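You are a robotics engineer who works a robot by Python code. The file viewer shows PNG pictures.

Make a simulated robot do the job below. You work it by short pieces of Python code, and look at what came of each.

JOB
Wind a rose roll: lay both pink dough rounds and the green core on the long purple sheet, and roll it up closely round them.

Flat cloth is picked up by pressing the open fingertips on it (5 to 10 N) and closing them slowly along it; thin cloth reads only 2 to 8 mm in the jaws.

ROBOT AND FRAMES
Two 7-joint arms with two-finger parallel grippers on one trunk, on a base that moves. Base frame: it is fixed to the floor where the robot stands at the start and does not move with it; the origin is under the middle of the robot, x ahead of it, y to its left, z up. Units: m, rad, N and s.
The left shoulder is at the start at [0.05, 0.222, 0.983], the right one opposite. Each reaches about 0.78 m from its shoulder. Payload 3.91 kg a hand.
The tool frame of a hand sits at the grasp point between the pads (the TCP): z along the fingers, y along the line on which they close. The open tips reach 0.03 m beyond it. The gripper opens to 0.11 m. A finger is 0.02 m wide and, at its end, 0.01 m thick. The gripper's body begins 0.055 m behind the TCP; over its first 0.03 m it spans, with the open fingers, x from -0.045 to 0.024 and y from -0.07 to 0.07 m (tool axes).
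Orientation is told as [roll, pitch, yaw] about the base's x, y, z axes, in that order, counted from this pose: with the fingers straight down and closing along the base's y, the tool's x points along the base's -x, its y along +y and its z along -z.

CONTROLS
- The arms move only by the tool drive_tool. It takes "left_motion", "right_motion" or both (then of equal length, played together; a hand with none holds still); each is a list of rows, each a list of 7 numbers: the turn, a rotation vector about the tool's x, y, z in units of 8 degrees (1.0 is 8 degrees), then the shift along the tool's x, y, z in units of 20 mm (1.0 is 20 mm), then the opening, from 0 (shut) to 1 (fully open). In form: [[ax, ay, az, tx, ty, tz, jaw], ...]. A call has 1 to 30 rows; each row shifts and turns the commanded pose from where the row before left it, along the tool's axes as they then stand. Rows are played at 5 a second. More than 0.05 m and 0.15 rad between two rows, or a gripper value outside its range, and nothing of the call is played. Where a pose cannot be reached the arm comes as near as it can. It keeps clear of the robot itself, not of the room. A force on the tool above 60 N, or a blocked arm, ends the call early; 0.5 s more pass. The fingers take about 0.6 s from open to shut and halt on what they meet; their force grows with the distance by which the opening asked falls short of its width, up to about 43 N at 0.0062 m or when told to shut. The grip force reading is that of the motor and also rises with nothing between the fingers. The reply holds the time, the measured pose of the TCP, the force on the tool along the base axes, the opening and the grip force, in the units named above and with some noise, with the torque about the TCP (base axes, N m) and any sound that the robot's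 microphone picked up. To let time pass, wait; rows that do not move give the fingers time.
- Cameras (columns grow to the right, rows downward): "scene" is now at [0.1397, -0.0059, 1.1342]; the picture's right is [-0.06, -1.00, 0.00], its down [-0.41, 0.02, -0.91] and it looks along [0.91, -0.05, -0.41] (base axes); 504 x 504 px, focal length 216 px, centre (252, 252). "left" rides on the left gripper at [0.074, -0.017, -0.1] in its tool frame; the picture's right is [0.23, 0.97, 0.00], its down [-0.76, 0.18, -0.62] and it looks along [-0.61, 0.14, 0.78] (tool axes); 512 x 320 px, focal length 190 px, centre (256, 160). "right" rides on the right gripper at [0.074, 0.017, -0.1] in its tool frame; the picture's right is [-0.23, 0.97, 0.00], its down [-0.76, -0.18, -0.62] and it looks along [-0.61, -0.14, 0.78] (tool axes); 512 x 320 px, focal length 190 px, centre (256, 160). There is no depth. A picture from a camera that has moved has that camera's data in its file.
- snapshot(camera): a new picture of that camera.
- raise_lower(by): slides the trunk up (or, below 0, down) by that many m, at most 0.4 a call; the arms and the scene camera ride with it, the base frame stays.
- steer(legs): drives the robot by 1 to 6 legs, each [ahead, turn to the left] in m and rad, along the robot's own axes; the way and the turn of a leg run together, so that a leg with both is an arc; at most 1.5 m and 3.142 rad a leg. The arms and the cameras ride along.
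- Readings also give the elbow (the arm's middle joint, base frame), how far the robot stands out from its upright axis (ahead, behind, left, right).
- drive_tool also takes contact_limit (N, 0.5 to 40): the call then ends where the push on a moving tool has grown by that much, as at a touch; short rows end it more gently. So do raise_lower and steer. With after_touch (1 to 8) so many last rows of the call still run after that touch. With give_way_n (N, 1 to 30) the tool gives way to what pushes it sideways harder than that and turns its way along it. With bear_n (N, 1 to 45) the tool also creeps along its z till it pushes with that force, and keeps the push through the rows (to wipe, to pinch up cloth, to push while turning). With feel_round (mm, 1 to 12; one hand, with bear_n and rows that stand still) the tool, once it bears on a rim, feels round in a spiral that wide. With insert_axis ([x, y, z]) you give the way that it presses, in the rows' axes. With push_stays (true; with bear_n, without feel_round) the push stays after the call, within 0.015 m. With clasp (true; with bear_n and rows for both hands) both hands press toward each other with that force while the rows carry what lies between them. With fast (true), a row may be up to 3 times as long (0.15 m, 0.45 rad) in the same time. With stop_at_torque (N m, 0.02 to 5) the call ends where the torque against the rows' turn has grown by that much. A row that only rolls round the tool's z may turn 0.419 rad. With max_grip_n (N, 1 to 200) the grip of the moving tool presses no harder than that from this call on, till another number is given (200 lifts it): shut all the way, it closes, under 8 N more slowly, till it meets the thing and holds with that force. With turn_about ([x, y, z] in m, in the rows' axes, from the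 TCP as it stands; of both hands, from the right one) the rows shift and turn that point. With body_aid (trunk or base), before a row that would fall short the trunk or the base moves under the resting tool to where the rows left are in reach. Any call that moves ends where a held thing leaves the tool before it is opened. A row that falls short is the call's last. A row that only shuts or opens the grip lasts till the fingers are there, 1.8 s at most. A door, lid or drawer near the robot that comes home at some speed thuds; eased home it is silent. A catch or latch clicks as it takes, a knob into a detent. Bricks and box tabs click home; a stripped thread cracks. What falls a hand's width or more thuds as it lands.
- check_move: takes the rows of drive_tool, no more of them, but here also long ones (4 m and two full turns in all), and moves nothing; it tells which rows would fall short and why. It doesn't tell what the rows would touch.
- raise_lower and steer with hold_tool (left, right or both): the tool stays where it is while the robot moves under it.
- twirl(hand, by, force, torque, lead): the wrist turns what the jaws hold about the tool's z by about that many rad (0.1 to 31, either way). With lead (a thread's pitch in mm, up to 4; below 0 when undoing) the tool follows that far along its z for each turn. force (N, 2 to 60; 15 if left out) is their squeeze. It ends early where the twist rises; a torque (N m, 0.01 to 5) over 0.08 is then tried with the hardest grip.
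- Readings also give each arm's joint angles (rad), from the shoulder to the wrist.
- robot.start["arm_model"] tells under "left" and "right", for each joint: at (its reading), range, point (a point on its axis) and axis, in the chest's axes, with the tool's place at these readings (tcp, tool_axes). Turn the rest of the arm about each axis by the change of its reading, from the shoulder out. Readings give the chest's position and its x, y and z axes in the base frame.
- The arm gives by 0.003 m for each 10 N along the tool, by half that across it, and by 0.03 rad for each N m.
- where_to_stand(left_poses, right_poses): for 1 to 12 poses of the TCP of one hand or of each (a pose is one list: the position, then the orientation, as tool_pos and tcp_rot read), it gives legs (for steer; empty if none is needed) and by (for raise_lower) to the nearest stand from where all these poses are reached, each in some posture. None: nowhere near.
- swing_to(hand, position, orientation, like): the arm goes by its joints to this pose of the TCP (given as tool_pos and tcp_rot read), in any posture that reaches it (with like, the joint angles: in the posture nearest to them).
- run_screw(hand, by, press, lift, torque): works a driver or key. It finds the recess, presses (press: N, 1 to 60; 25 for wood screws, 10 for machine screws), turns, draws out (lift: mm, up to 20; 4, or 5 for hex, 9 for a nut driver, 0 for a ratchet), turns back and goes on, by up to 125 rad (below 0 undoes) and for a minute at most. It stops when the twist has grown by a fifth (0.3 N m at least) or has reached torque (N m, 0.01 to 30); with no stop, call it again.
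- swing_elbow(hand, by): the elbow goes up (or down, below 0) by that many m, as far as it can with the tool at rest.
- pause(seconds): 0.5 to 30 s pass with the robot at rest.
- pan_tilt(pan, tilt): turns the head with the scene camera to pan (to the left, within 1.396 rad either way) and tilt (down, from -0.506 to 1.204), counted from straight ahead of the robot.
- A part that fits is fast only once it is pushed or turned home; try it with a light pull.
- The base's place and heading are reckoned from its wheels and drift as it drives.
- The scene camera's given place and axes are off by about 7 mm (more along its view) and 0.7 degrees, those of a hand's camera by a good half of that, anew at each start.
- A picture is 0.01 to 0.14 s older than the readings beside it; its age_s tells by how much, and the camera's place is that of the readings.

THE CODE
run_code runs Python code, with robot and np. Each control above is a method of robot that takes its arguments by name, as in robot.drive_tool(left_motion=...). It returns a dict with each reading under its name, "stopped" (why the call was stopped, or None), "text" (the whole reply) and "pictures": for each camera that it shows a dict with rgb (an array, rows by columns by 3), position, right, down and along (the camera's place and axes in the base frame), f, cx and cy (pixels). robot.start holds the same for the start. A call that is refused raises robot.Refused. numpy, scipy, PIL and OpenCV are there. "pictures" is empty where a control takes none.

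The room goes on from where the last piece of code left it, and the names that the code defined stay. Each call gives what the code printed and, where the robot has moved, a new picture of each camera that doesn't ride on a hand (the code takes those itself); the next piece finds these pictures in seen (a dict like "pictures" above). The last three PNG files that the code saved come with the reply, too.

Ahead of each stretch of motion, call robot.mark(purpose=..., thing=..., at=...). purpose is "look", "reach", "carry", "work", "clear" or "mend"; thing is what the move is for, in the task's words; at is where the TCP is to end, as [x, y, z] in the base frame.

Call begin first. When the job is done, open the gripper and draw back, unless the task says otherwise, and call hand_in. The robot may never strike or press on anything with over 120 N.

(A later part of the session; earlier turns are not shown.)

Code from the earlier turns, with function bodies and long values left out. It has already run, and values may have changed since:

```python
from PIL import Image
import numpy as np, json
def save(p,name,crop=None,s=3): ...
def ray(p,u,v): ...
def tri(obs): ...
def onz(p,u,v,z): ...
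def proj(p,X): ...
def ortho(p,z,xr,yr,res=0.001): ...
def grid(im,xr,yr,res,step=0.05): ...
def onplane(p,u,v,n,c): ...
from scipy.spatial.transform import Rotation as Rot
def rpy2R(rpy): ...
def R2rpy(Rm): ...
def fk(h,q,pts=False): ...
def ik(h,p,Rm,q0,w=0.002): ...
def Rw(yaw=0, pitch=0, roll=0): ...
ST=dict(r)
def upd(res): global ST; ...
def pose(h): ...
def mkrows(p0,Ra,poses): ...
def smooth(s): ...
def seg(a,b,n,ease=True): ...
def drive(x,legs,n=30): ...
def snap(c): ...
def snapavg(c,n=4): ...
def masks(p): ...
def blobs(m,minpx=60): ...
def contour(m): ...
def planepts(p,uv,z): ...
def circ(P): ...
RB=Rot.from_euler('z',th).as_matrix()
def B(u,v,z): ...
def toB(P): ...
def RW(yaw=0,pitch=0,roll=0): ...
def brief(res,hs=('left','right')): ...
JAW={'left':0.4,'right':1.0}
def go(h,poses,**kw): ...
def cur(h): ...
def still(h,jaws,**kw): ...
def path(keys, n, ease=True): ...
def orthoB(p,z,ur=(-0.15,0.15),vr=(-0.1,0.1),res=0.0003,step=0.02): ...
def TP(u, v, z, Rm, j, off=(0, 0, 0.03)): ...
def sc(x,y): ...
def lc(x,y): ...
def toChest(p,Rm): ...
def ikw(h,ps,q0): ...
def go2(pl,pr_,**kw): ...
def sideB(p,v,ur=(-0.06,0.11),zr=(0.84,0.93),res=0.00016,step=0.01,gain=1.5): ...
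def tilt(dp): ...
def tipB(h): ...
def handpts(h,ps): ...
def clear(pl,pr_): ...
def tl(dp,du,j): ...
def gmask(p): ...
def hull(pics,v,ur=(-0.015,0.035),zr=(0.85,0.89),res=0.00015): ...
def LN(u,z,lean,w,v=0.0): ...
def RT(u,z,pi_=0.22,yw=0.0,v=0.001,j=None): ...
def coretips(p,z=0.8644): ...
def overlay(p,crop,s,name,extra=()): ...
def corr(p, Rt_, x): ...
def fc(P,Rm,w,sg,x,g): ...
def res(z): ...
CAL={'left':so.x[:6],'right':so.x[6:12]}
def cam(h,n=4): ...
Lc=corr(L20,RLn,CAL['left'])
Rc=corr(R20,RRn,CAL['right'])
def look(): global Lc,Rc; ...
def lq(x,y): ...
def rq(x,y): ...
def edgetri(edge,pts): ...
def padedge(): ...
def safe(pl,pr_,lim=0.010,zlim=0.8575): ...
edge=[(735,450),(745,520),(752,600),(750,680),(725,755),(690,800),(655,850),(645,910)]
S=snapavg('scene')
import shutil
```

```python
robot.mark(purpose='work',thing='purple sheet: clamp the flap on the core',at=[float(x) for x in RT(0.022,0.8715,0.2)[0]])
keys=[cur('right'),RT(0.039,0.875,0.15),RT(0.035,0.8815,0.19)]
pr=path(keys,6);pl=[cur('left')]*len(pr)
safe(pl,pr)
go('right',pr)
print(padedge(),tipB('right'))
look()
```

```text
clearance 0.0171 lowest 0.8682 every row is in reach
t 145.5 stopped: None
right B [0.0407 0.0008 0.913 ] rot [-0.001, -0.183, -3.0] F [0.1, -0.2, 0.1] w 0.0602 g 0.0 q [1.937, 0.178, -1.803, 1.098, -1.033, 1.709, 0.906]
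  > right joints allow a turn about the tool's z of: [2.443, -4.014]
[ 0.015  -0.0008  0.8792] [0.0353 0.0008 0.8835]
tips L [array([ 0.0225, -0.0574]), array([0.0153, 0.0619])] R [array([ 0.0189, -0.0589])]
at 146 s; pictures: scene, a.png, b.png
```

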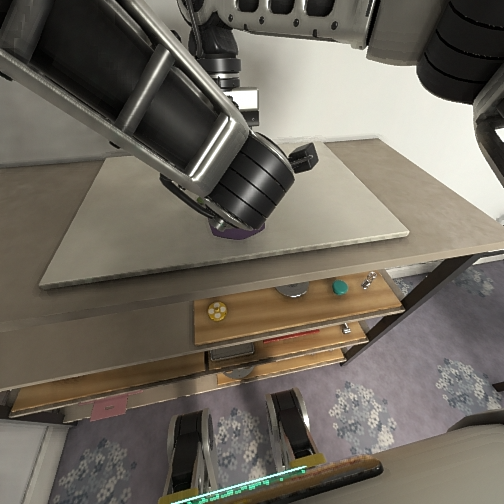

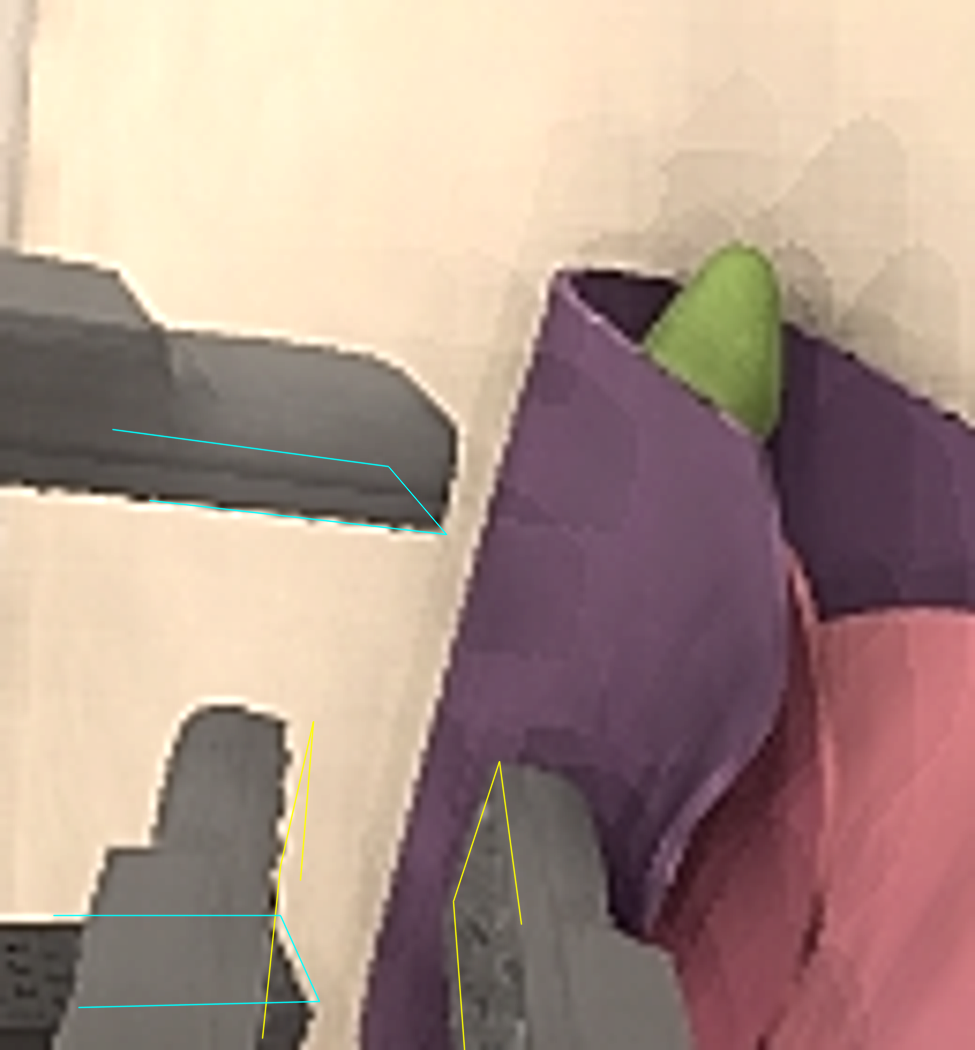

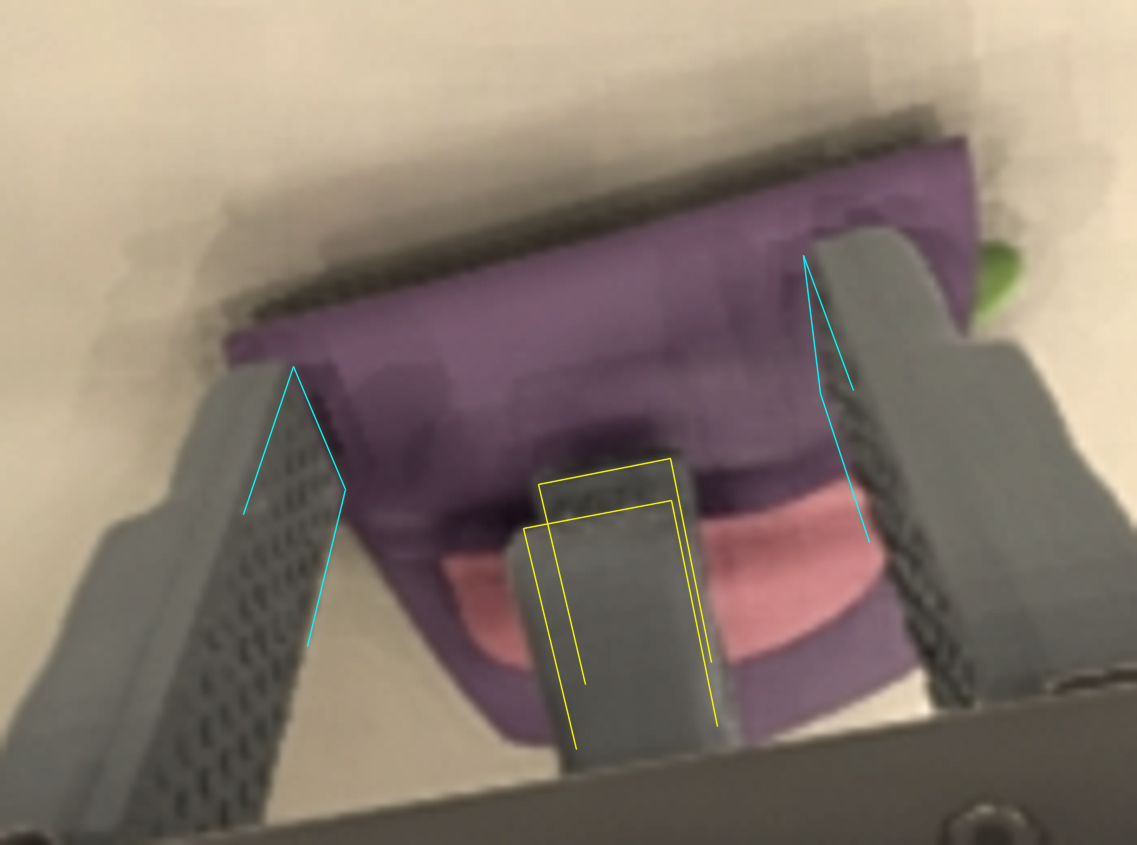

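```python
edge=[(762,445),(775,520),(787,600),(785,690),(755,755),(705,800),(665,850),(645,915)]
edgetri(edge,[(705,522),(745,518),(785,508),(820,492),(850,478)])
im=sideB(Lc,-0.048,ur=(-0.03,0.07),zr=(0.845,0.90),res=0.0001,step=0.005)
Image.fromarray(im).save('c.png')
print(toB(Lc['position']),toB(Rc['position']))
# left end of flap in right camera at z=0.872
for x,y in [(385,560),(445,553),(510,553)]:
    print(toB(onz(*rq(x,y),0.872)))
for x,y in [(228,338),(600,240),(968,138)]:
    print('back',toB(onz(*rq(x,y),0.866)))
```

```text
(705, 522) [-0.0053 -0.0124  0.8728] [0.0, 0.0]
(745, 518) [-0.0067 -0.0182  0.8722] [0.0, 0.0]
(785, 508) [-0.0083 -0.0243  0.8703] [0.0, 0.0]
(820, 492) [-0.0075 -0.0298  0.8691] [0.0, 0.0]
(850, 478) [-0.0054 -0.0342  0.8695] [0.0, 0.0]
[-0.0868 -0.076   0.9703] [ 0.1287 -0.0162  0.9984]
[-0.0012  0.036   0.872 ]
[-0.0022  0.0268  0.872 ]
[-0.0049  0.0173  0.872 ]
back [0.0392 0.0438 0.866 ]
back [ 0.0412 -0.0066  0.866 ]
back [ 0.0437 -0.0513  0.866 ]
at 146 s; pictures: c.png
```

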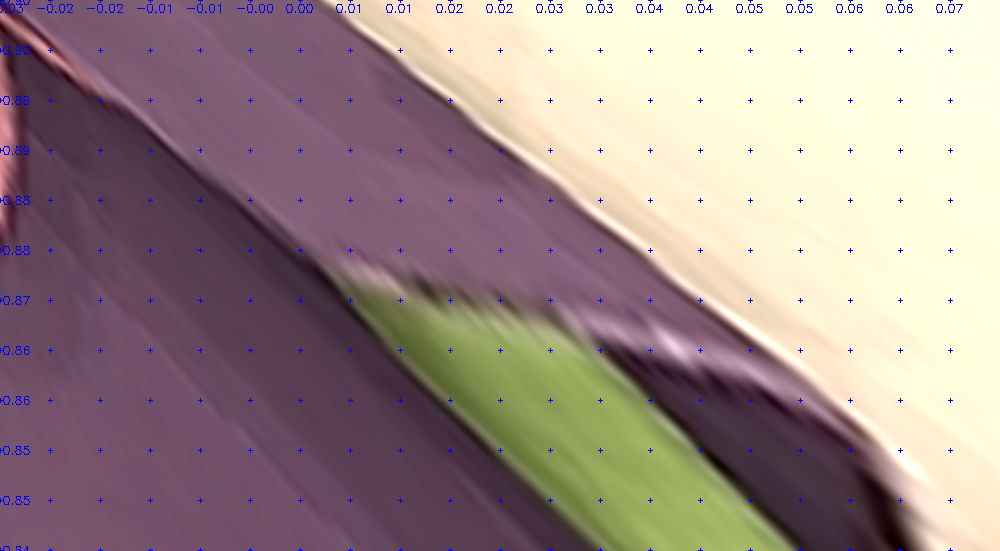

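```python
keys=[cur('right'),RT(0.026,0.8825,0.21,0.02),RT(0.018,0.879,0.22,0.04),RT(0.016,0.8725,0.22,0.05)]
pr=path(keys,8);pl=[cur('left')]*len(pr)
safe(pl,pr)
r=go('right',pr+[pr[-1]]*2)
print(padedge(),tipB('right'),ST['right_force'],ST['left_force'])
look()
```

```text
clearance 0.0139 lowest 0.8691 every row is in reach
t 147.6 stopped: None
right B [0.0219 0.0011 0.9003] rot [-0.008, -0.22, -2.953] F [-0.1, 0.2, 0.5] w 0.0602 g 0.0 q [1.922, 0.209, -1.794, 1.187, -1.019, 1.698, 0.913]
  > right joints allow a turn about the tool's z of: [2.443, -4.014]
Traceback (most recent call last):
  File "code76", line 5, in <module>
    print(padedge(),tipB('right'),ST['right_force'],ST['left_force'])
                                  ~~^^^^^^^^^^^^^^^
KeyError: 'right_force'
at 148 s; pictures: scene
```

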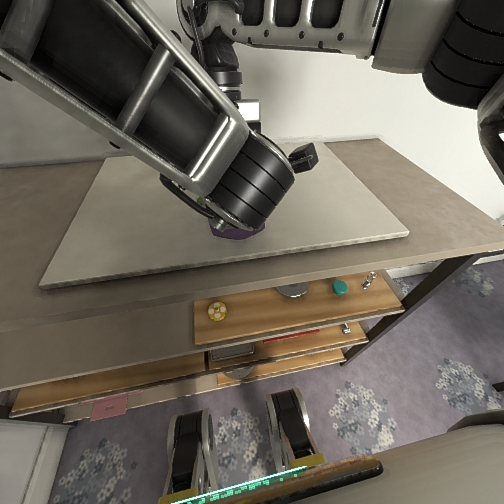

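```python
print([k for k in ST.keys()])
print(padedge(),tipB('right'))
look()
```

```text
['stopped', 'text', 'clock', 'left_tool_pos', 'left_tcp_rot', 'left_ft_force', 'left_wrist_torque', 'left_width', 'left_gripper_force', 'left_joint angles', 'left_elbow', 'right_tool_pos', 'right_tcp_rot', 'right_ft_force', 'right_wrist_torque', 'right_width', 'right_gripper_force', 'right_joint angles', 'right_elbow', 'trunk travel left (down, up)', 'robot x, y, heading', 'stands out', 'chest position', 'chest axes', 'head pan, tilt', 'pictures', "left joints allow a turn about the tool's z of", 'cut short', 'stopped in row 7 (left hand)', 'left_mean force', 'right_mean force', "right joints allow a turn about the tool's z of", 'stopped in row 2 (right hand)']
[ 0.0151 -0.0008  0.8792] [0.0153 0.001  0.871 ]
tips L [array([ 0.0211, -0.0577]), array([0.0158, 0.061 ])] R [array([ 0.0193, -0.0595]), array([0.01 , 0.058])]
at 148 s; pictures: a.png, b.png
```

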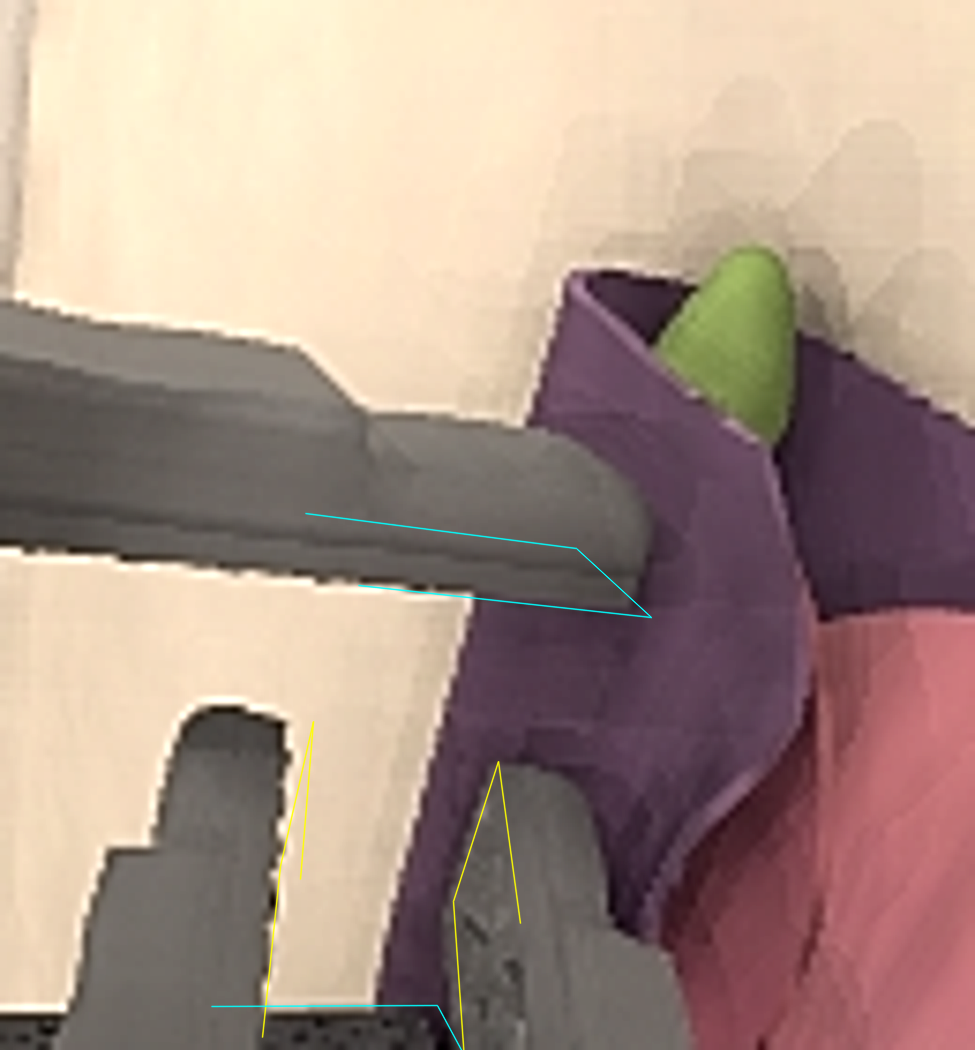

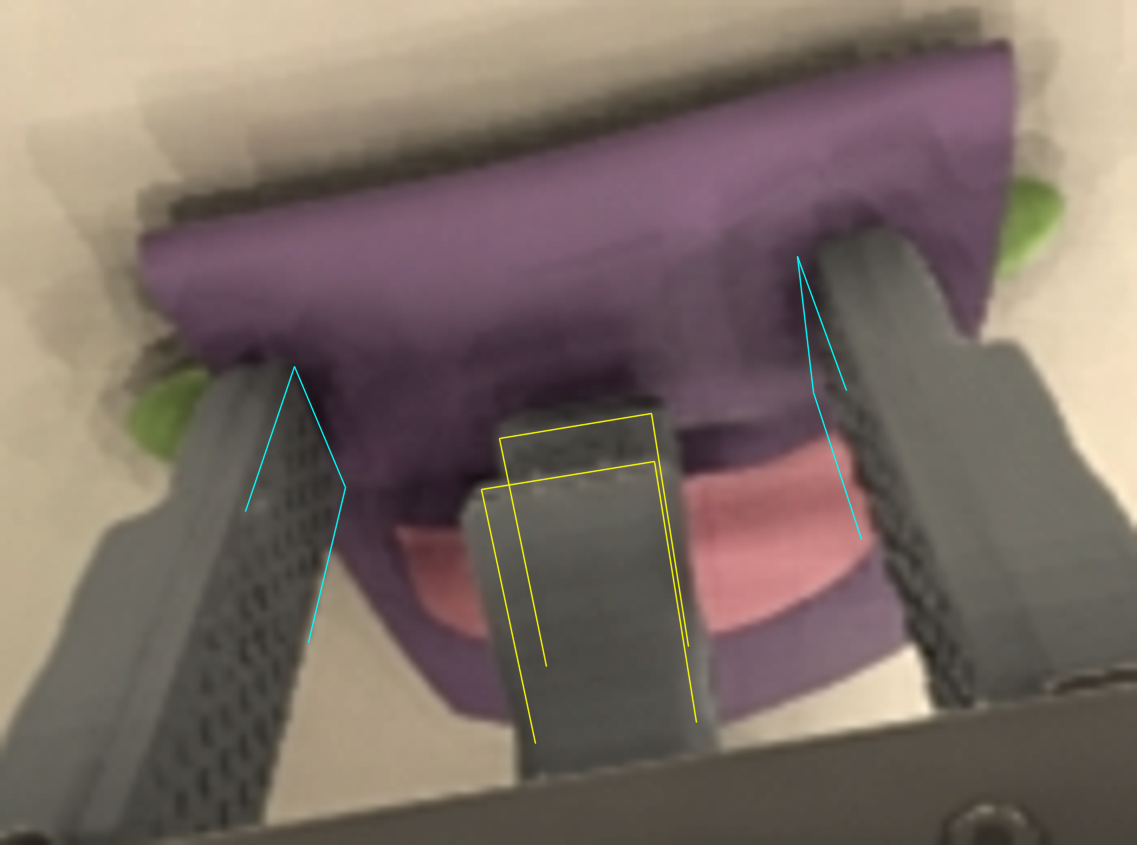

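```python
print(ST['right_mean force'])
robot.mark(purpose='work',thing='purple sheet: draw the flap close round the core',at=[float(x) for x in RT(0.034,0.869,0.12)[0]])
pr=path([cur('right'),RT(0.0165,0.8700,0.215,0.045),RT(0.025,0.8693,0.17,0.01)],6)
pl=seg(cur('left'),LN(0.0125,0.8805,1.05,0.02,-0.001),6)
safe(pl,pr)
r=go2(pl+[pl[-1]]*2,pr+[pr[-1]]*2)
print(padedge(),tipB('right'),ST['right_mean force'],ST['left_mean force'])
look()
```

```text
[0.51, 0.12, 0.83]
clearance 0.0147 lowest 0.8673 every row is in reach
t 149.3 stopped: None
left B [-0.0101 -0.0006  0.9049] rot [-1.053, 0.002, 1.714] F [-0.8, -0.5, -0.4] w 0.0198 g 0.0 q [2.461, -0.159, -2.175, 2.002, -1.997, 1.129, 0.735]
right B [0.0278 0.0004 0.8999] rot [-0.005, -0.173, -2.984] F [0.7, -0.1, 0.7] w 0.0602 g 0.2 q [1.932, 0.222, -1.801, 1.204, -1.049, 1.662, 0.942]
  > left joints allow a turn about the tool's z of: [1.745, -3.142]
  > right joints allow a turn about the tool's z of: [2.443, -4.014]
[ 0.0111 -0.0006  0.8814] [0.0227 0.0005 0.8703] [-0.42, 0.63, 0.28] [0.13, -0.01, -0.07]
tips L [array([ 0.0221, -0.0572]), array([0.0173, 0.0639])] R [array([ 0.0249, -0.0584]), array([0.0129, 0.0583])]
at 149 s; pictures: scene, a.png, b.png
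```

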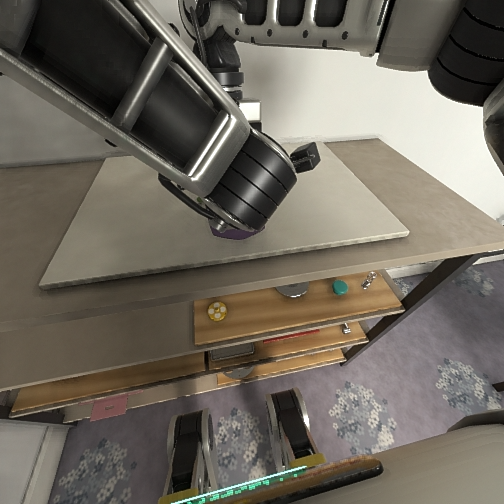

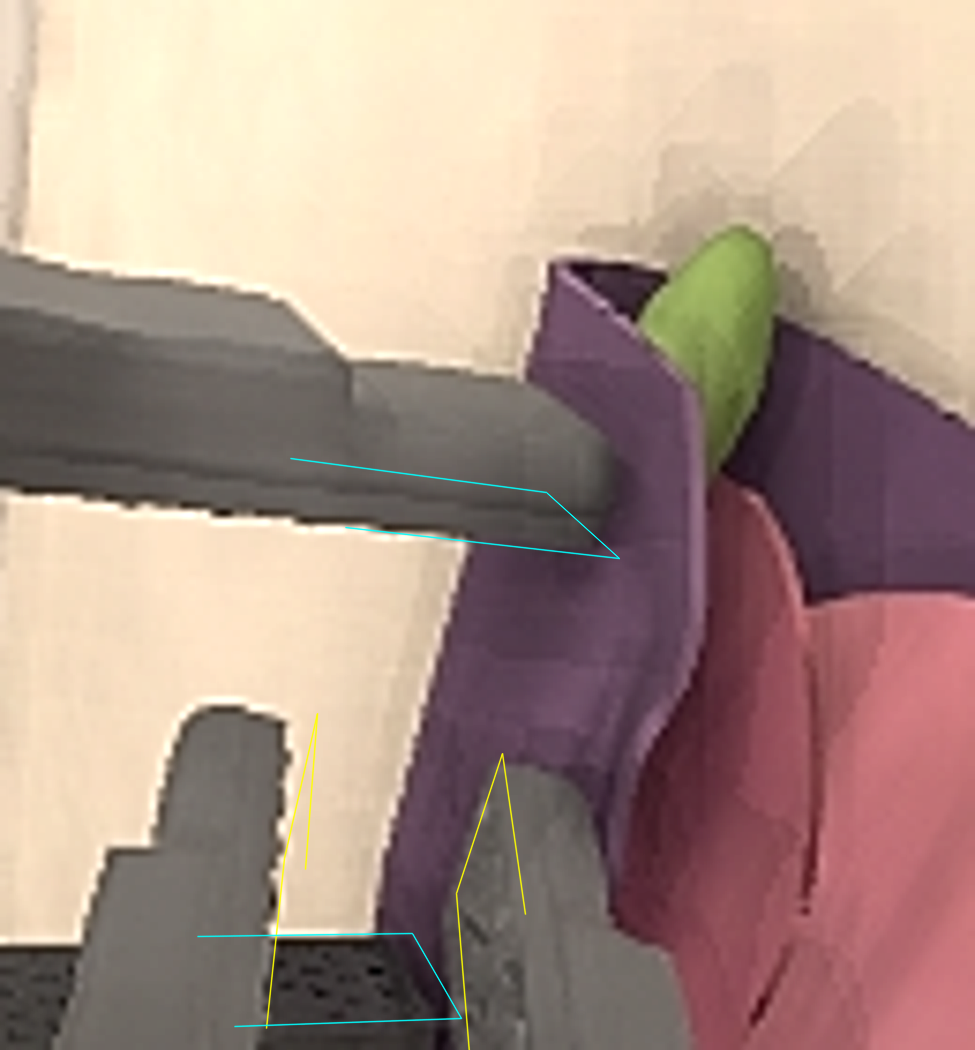

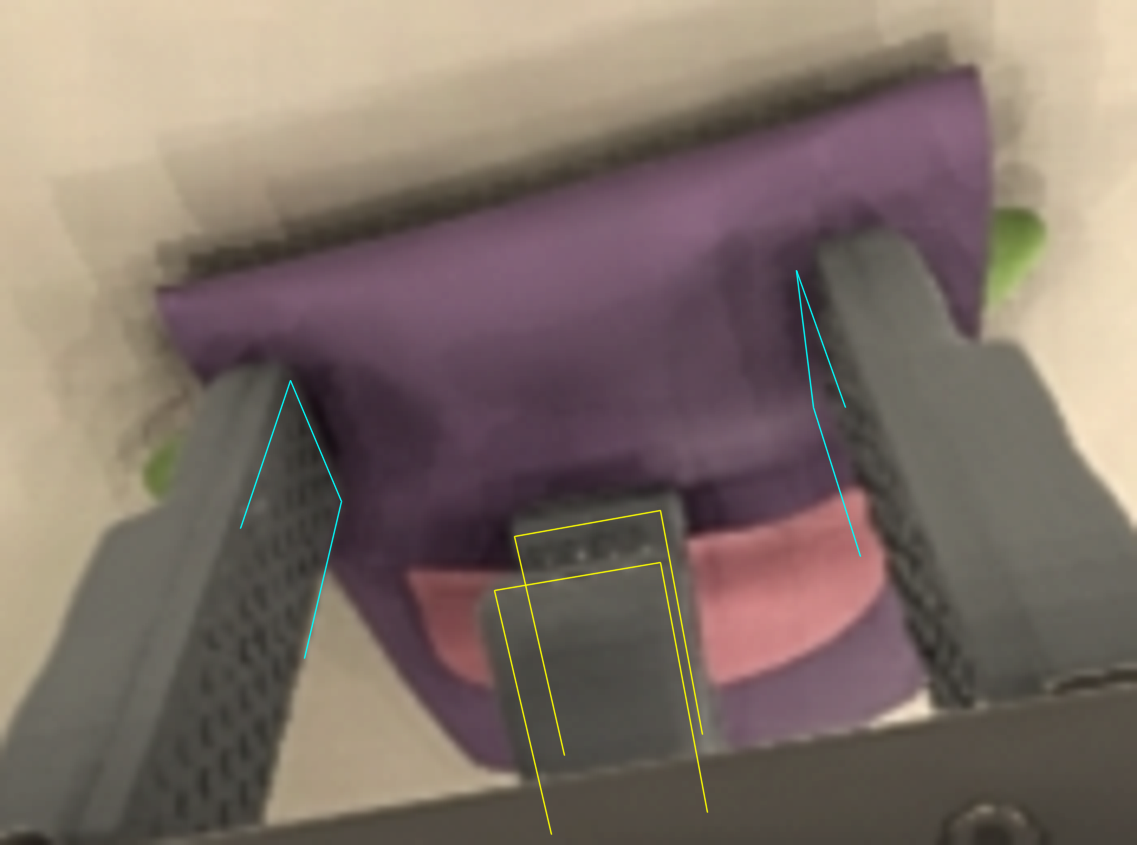

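```python
for i in range(6):
    r=robot.snapshot(camera='right')
    print([k for k in r.keys()] if i==0 else '', r.get('right_tool_pos'),r.get('right_tcp_rot'),r.get('right_ft_force'),r['pictures']['right']['position'],r.get('clock'))
print(ST['right_tool_pos'],ST['right_tcp_rot'])
```

```text
['stopped', 'text', 'taken', 'pictures'] None None None [ 0.832  -0.1207  0.9854] None
 None None None [ 0.832  -0.1207  0.9854] None
 None None None [ 0.832  -0.1207  0.9854] None
 None None None [ 0.832  -0.1207  0.9854] None
 None None None [ 0.832  -0.1207  0.9854] None
 None None None [ 0.832  -0.1207  0.9854] None
[0.7395, -0.1176, 0.8999] [-0.005, -0.173, -2.984]
at 149 s; pictures: none, as the robot has not moved
```

```python
def campose(h,p=None):
    p=p or snap(h);sy=-1 if h=='left' else 1
    Ct=np.array([[-0.23*sy,0.97,0],[-0.76,-0.18*sy,-0.62],[-0.61,-0.14*sy,0.78]]).T
    U,_,Vt=np.linalg.svd(Ct);Ct=U@Vt
    Cb=np.array([p['right'],p['down'],p['along']],float).T
    U,_,Vt=np.linalg.svd(Cb@Ct.T);Rm=U@Vt
    return np.array(p['position'])-Rm@np.array([0.074,0.017*sy,-0.1]),Rm
for h in('left','right'):
    p=snap(h);print(p['position'],p['right'],p['down'],p['along'])
    P,Rm=campose(h,p);P0,R0=pose(h)
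    print(h,toB(P),toB(P0),Rot.from_matrix(R0.T@Rm).as_rotvec())
print(CAL)
```

```text
[ 0.6351 -0.2065  0.9706] [-0.4452 -0.2963 -0.845 ] [-0.733   0.6628  0.1538] [ 0.5144  0.6877 -0.5122]
left [-0.0099  0.0013  0.906 ] [-0.0101 -0.0006  0.9049] [-0.0032 -0.0008  0.0013]
[ 0.832  -0.1207  0.9854] [-0.0689 -0.997   0.034 ] [-0.6643  0.0713  0.7441] [-0.7443  0.0287 -0.6671]
right [0.0289 0.0003 0.8994] [0.0278 0.0004 0.8999] [-0.7782  0.8943  1.5338]
{'left': array([ 0.0025, -0.0006, -0.0041,  0.0069,  0.0098, -0.0026]), 'right': array([-0.0026,  0.0004, -0.0003, -0.0018, -0.0026,  0.0028])}
at 149 s; pictures: none, as the robot has not moved
```

```python
R0=np.diag([-1.,1,-1])
def _t():
    for h in('left','right'):
        P,Rm=campose(h);Pa,Ra=pose(h)
        print(h,toB(P),toB(Pa),Rot.from_matrix(Ra.T@Rm).as_rotvec(), toB(P+0.03*Rm[:,2]))
_t();print(padedge(),tipB('right'))
print(robot.start['arm_model']['right'])
print(ST['chest position'],ST['chest axes'])
```

```text
left [-0.0099  0.0013  0.906 ] [-0.0101 -0.0006  0.9049] [-0.0032 -0.0008  0.0013] [0.0161 0.0013 0.8911]
right [0.0289 0.0003 0.8994] [0.0278 0.0004 0.8999] [ 0.0012  0.0038 -0.0023] [0.0239 0.0004 0.8698]
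[ 0.0111 -0.0006  0.8814] [0.0227 0.0005 0.8703]
{'at': [-0.31189, 2.55987, 0.80983, 1.25175, -0.69255, 1.9909, -2.68501], 'range': [[-1.15192, 2.96706], [-0.40143, 2.56563], [-2.56563, 2.56563], [0.03491, 2.51327], [-2.86234, 2.86234], [-2.00713, 2.00713], [-3.00197, 3.00197]], 'point': [[0.05, -0.1578, 0.0], [0.05, -0.2222, 0.0], [0.0729, -0.2713, 0.071], [0.1419, -0.3737, 0.24], [0.2174, -0.3508, 0.2917], [0.3779, -0.272, 0.3716], [0.3779, -0.272, 0.3166]], 'axis': [[0.0, -1.0, 0.0], [-0.9518, 0.0, 0.3069], [0.2564, -0.5494, 0.7952], [-0.573, 0.5762, 0.5828], [0.8195, 0.4023, 0.4081], [-0.4406, 0.8977, -0.0001], [0.0003, 0.0, -1.0]], 'slides': [False, False, False, False, False, False, False], 'tcp': [0.3779, -0.272, 0.1816], 'tool_axes': [[-1.0, 0.0003, -0.0003], [0.0003, 1.0, 0.0], [0.0003, 0.0, -1.0]]}
[0.2611, -0.1456, 0.9823] [[0.9884, 0.1521, 0.0], [-0.1521, 0.9884, 0.0], [0.0, 0.0, 1.0]]
at 149 s; pictures: none, as the robot has not moved
```

```python
EST={};VAR={}
def meas(h):
    P,Rm=campose(h);Pa=np.array(ST[h+'_tool_pos'],float);Ra=rpy2R(ST[h+'_tcp_rot'])
    return (P+Pa)/2,Rot.from_rotvec(0.5*Rot.from_matrix(Rm@Ra.T).as_rotvec()).as_matrix()@Ra
def reset(h): EST[h]=meas(h);VAR[h]=1.0
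def fuse(h,target,ok=True):
    if not ok: return reset(h)
    P,Rm=meas(h);v=VAR[h]+0.15;g=v/(v+1);VAR[h]=v*(1-g)
    res_=P-target[0]
    EST[h]=(target[0]+g*res_,Rot.from_rotvec(g*Rot.from_matrix(Rm@target[1].T).as_rotvec()).as_matrix()@target[1])
    print(h,'residual',(res_@RB).round(4))
def pose(h): return np.array(EST[h][0]),EST[h][1]
for h in('left','right'): reset(h)
def mv(pl=None,pr=None,hold=2,**kw):
    a={}
    if pl is not None: a['left_motion']=mkrows(*pose('left'),pl+[pl[-1]]*hold)
    if pr is not None: a['right_motion']=mkrows(*pose('right'),pr+[pr[-1]]*hold)
    res=upd(robot.drive_tool(**a,**kw))
    print('t',res['clock'],'stopped',res['stopped'])
    known=('clock','left_','right_','trunk','robot x','stands','chest','head','left joints','right joints')
    for ln in res['text'].split('\n'):
        if not ln.startswith(known): print('  >',ln)
    for h,ps in(('left',pl),('right',pr)):
        if ps is not None:
            JAW[h]=ps[-1][2];fuse(h,ps[-1],res['stopped'] is None and 'bear_n' not in kw)
        else: fuse(h,EST[h])
        print(h,'F',(np.array(res.get(h+'_mean force',res[h+'_ft_force']))@RB).round(2),'w',res[h+'_width'])
    print('pad edge',padedge(),'tipL',tipB('left'),'tipR',tipB('right'))
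    return res
def cam(h,n=4):
    p=snapavg(h,n);P,Rm=campose(h,p);Pe,Re=pose(h);dR=Re@Rm.T;q=dict(p)
    q['position']=Pe+dR@(np.array(p['position'])-P)
    for k in('right','down','along'): q[k]=dR@np.array(p[k])
    return corr(q,Re,CAL[h])
print(padedge(),tipB('right'))
look()
edgetri([(690,390),(700,450),(700,560),(700,660),(675,710),(635,770),(620,840),(612,910)],[(692,540),(735,535),(780,524),(820,505),(855,488)])
print(toB(tri([lq(745,228),rq(1046,232)])[0]))
```

```text
[0.0111 0.0003 0.882 ] [0.0233 0.0005 0.8701]
tips L [array([ 0.0216, -0.0583]), array([0.0173, 0.0621])] R [array([ 0.0234, -0.0584]), array([0.0121, 0.0584])]
(692, 540) [-0.0028 -0.0124  0.875 ] [0.0, 0.0]
(735, 535) [-0.0028 -0.018   0.8755] [0.0, 0.0]
(780, 524) [-0.0034 -0.024   0.8744] [0.0, 0.0]
(820, 505) [-0.0023 -0.0295  0.8733] [0.0, 0.0]
(855, 488) [ 0.     -0.034   0.8737] [0.0, 0.0]
[ 0.0237 -0.0599  0.8608]
at 149 s; pictures: a.png, b.png
```

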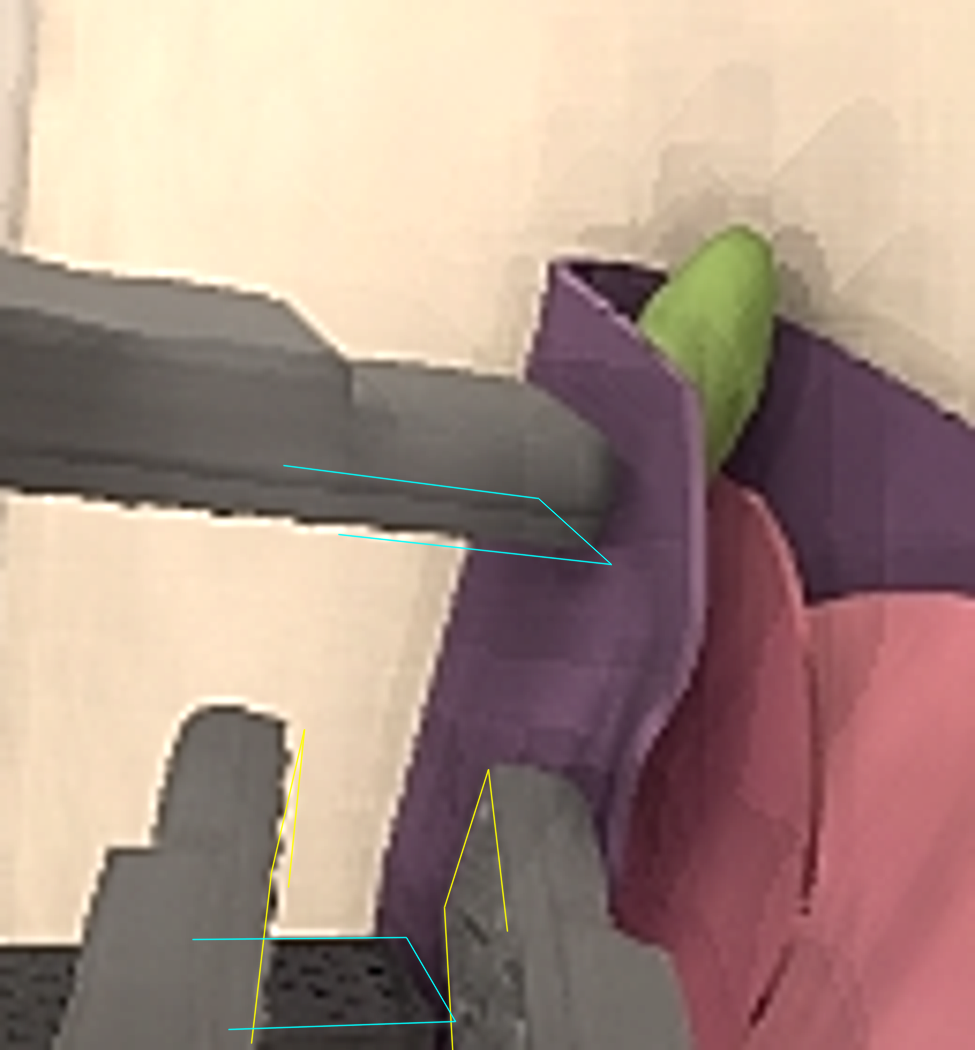

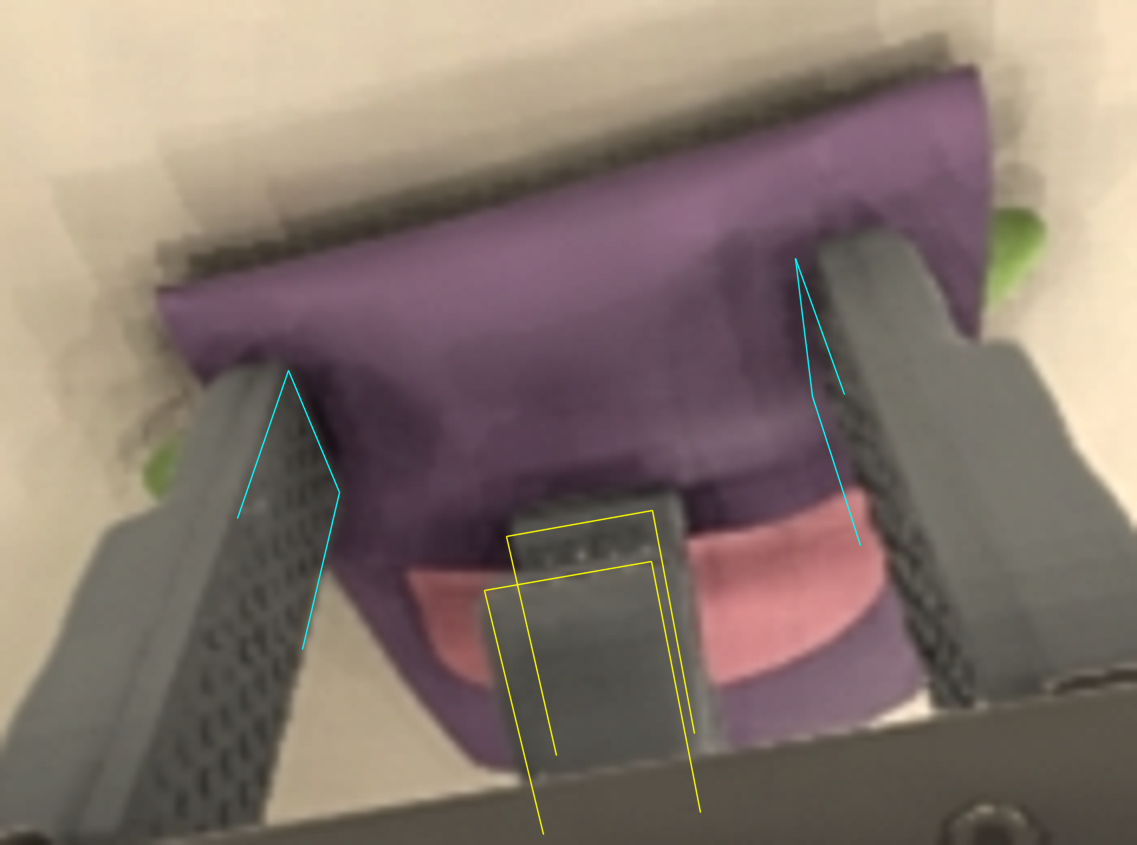

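```python
pr=path([cur('right'),RT(0.0238,0.8686,0.14,0.01),RT(0.032,0.8684,0.10,-0.02)],6)
pl=seg(cur('left'),LN(0.0105,0.8825,1.05,0.02,0.0),6)
safe(pl,pr)
r=mv(pl,pr,hold=3)
look()
```

```text
clearance 0.0184 lowest 0.8672 every row is in reach
t 151.2 stopped None
left residual [ 0.0007 -0.0008 -0.0013]
left F [ 0.   -0.26  0.03] w 0.0198
right residual [0.0015 0.0002 0.0017]
right F [-0.04 -0.07  0.28] w 0.0602
pad edge [ 0.0108 -0.0004  0.8818] tipL [ 0.0158 -0.0004  0.8904] tipR [0.0327 0.0011 0.8693]
tips L [array([ 0.0242, -0.0577]), array([0.0179, 0.0628])] R [array([ 0.0242, -0.0588])]
at 151 s; pictures: scene, a.png, b.png
```

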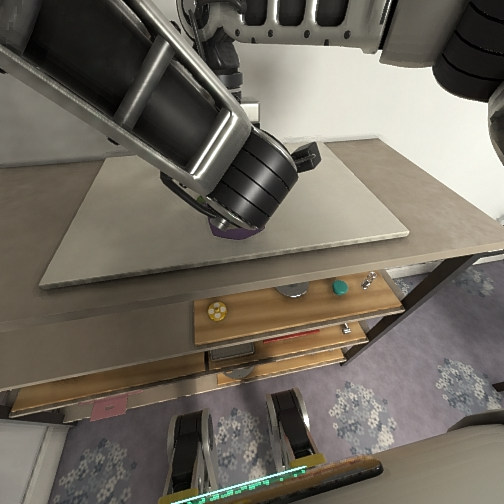

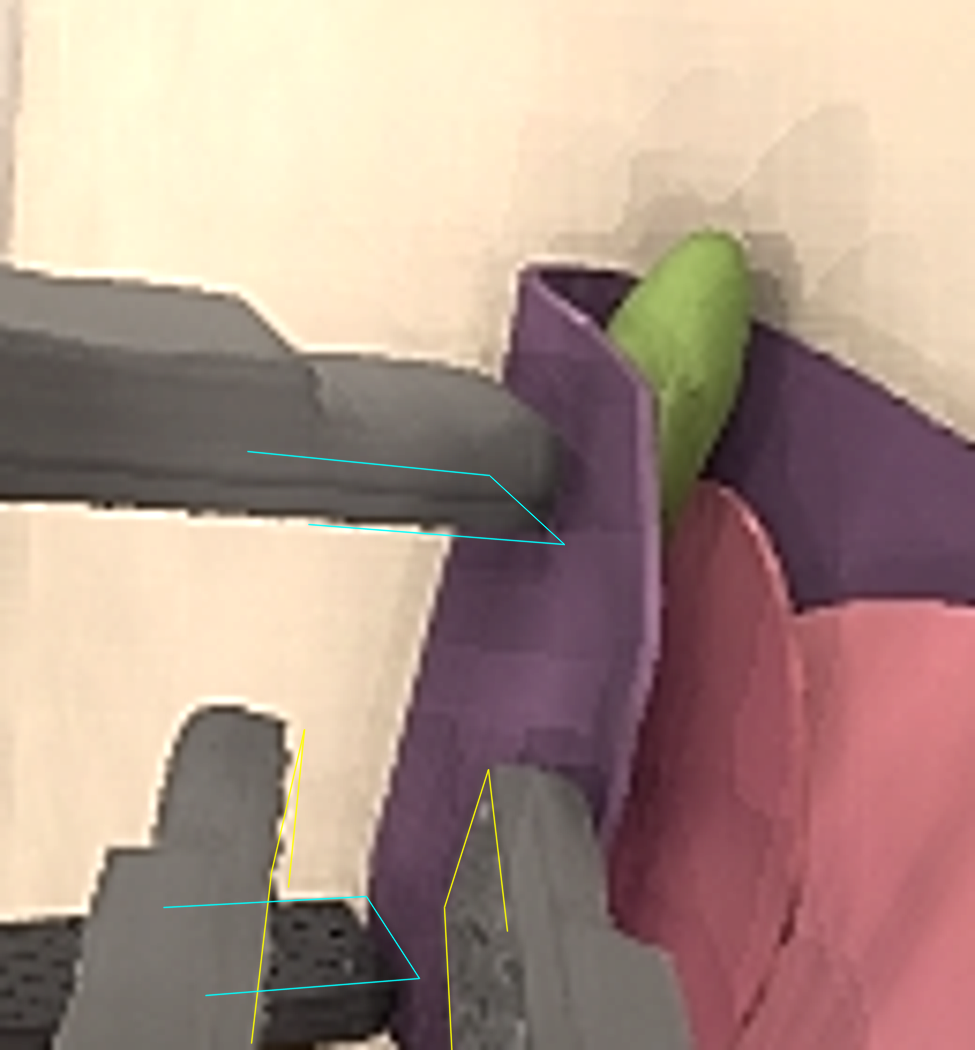

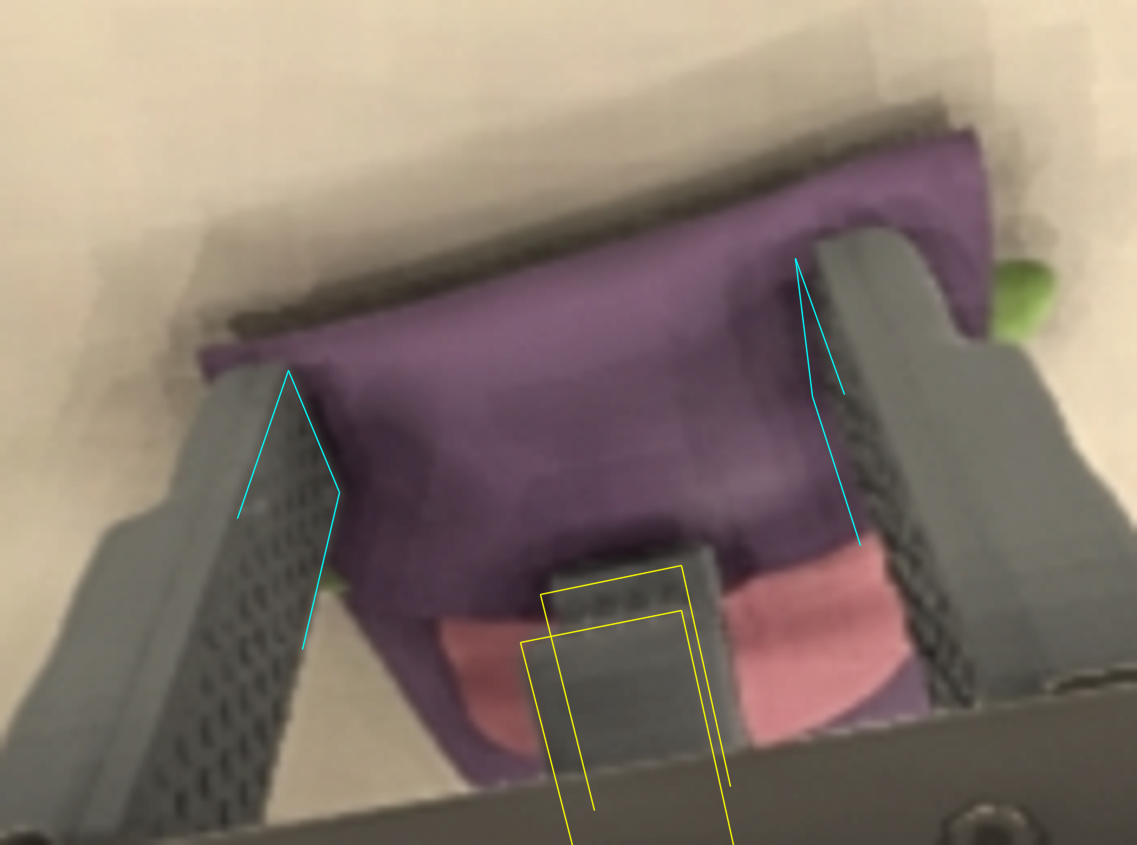

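```python
edgetri([(645,385),(657,430),(657,520),(660,630),(645,700),(625,780),(612,850)],[(728,596),(765,578),(805,568),(840,550),(872,532)])
print(toB(tri([lq(712,232),rq(1057,290)])[0]))
for x,y in [(390,620),(440,618),(520,620)]:
    print(toB(onz(*rq(x,y),0.875)))
for x,y in [(198,352),(600,240),(975,130)]:
    print('back',toB(onz(*rq(x,y),0.864)))
# core's front outline in left camera, on z=0.861
for x,y in [(752,290),(742,380),(715,460),(668,520),(610,330),(660,255)]:
    print((x,y),toB(onz(*lq(x,y),0.858)),toB(onz(*lq(x,y),0.862)),toB(onz(*lq(x,y),0.866)))
save(Lc,'l.png',crop=(250,40,330,120),s=12)
```

```text
(728, 596) [-0.0025 -0.0139  0.8755] [0.0, 0.0]
(765, 578) [-0.001  -0.0192  0.8751] [0.0, 0.0]
(805, 568) [-0.0004 -0.0245  0.8754] [0.0, 0.0]
(840, 550) [ 0.0011 -0.0293  0.8749] [0.0, 0.0]
(872, 532) [ 0.0033 -0.0335  0.8751] [0.0, 0.0]
[ 0.0251 -0.0597  0.8629]
[0.0051 0.0311 0.875 ]
[0.0036 0.0245 0.875 ]
[0.0002 0.0142 0.875 ]
back [0.045  0.0421 0.864 ]
back [ 0.0466 -0.0083  0.864 ]
back [ 0.0487 -0.0502  0.864 ]
(752, 290) [ 0.022  -0.0558  0.858 ] [ 0.0181 -0.0565  0.862 ] [ 0.0141 -0.0573  0.866 ]
(742, 380) [ 0.019  -0.0482  0.858 ] [ 0.0151 -0.0492  0.862 ] [ 0.0113 -0.0502  0.866 ]
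(715, 460) [ 0.0186 -0.0402  0.858 ] [ 0.0147 -0.0415  0.862 ] [ 0.0109 -0.0428  0.866 ]
(668, 520) [ 0.022  -0.0323  0.858 ] [ 0.0181 -0.0339  0.862 ] [ 0.0141 -0.0355  0.866 ]
(610, 330) [ 0.0407 -0.0461  0.858 ] [ 0.0361 -0.0472  0.862 ] [ 0.0315 -0.0483  0.866 ]
(660, 255) [ 0.0366 -0.055   0.858 ] [ 0.0322 -0.0557  0.862 ] [ 0.0277 -0.0565  0.866 ]
at 151 s; pictures: l.png
```

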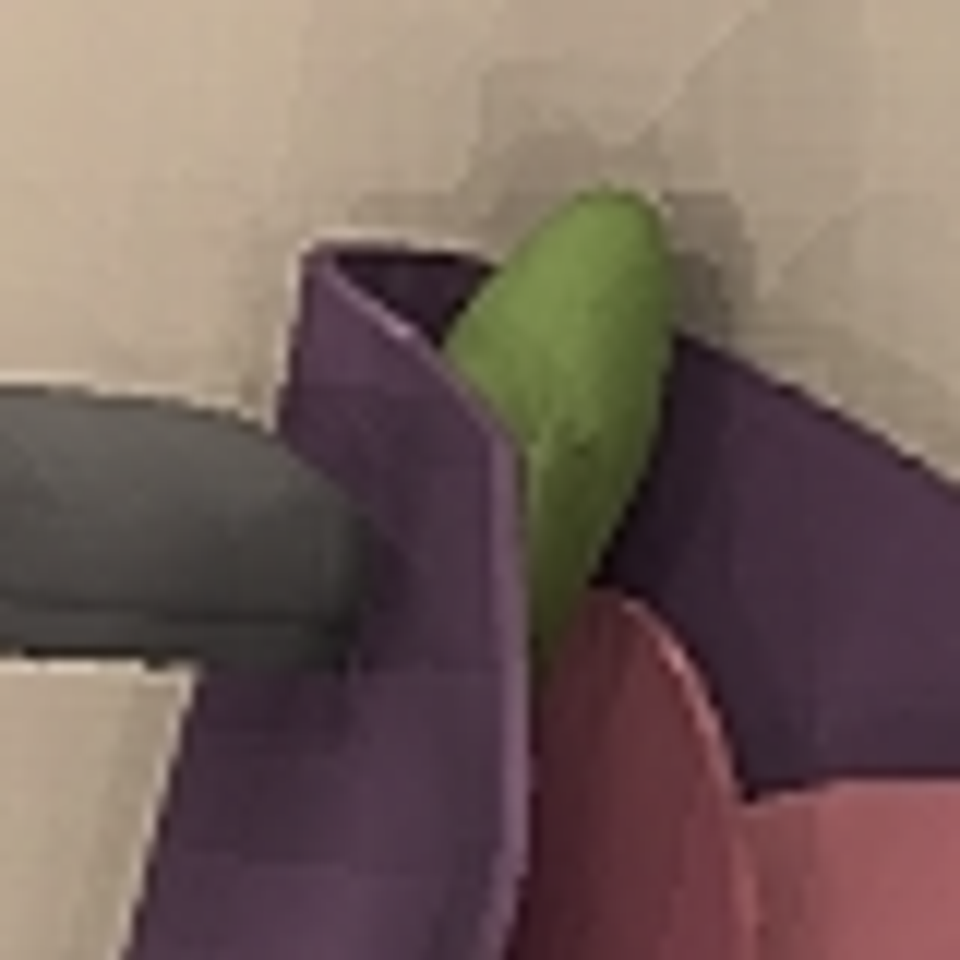

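```python
a=cur('right')
pr=[a]+path([a,RT(0.034,0.8682,0.10,-0.02),RT(0.040,0.8682,0.10,-0.02)],6)
pl=path([cur('left'),LN(0.0125,0.886,1.05,0.02,0.0),LN(0.0125,0.8885,1.05,0.02,0.0)],4);pl+= [pl[-1]]*3
safe(pl,pr)
r=mv(pl,pr,hold=1)
look()
```

```text
clearance 0.0184 lowest 0.8671 every row is in reach
t 152.9 stopped None
left residual [-0.0001 -0.0007  0.0001]
left F [-0.21 -0.07 -0.7 ] w 0.0198
right residual [0.0001 0.0009 0.0004]
right F [ 1.06 -0.35 -0.1 ] w 0.0602
pad edge [ 0.0124 -0.0003  0.8886] tipL [ 0.0174 -0.0003  0.8972] tipR [0.04   0.0013 0.8684]
tips L [array([ 0.0235, -0.0572])] R [array([ 0.0248, -0.0598]), array([0.0037, 0.0465])]
at 153 s; pictures: scene, a.png, b.png
```

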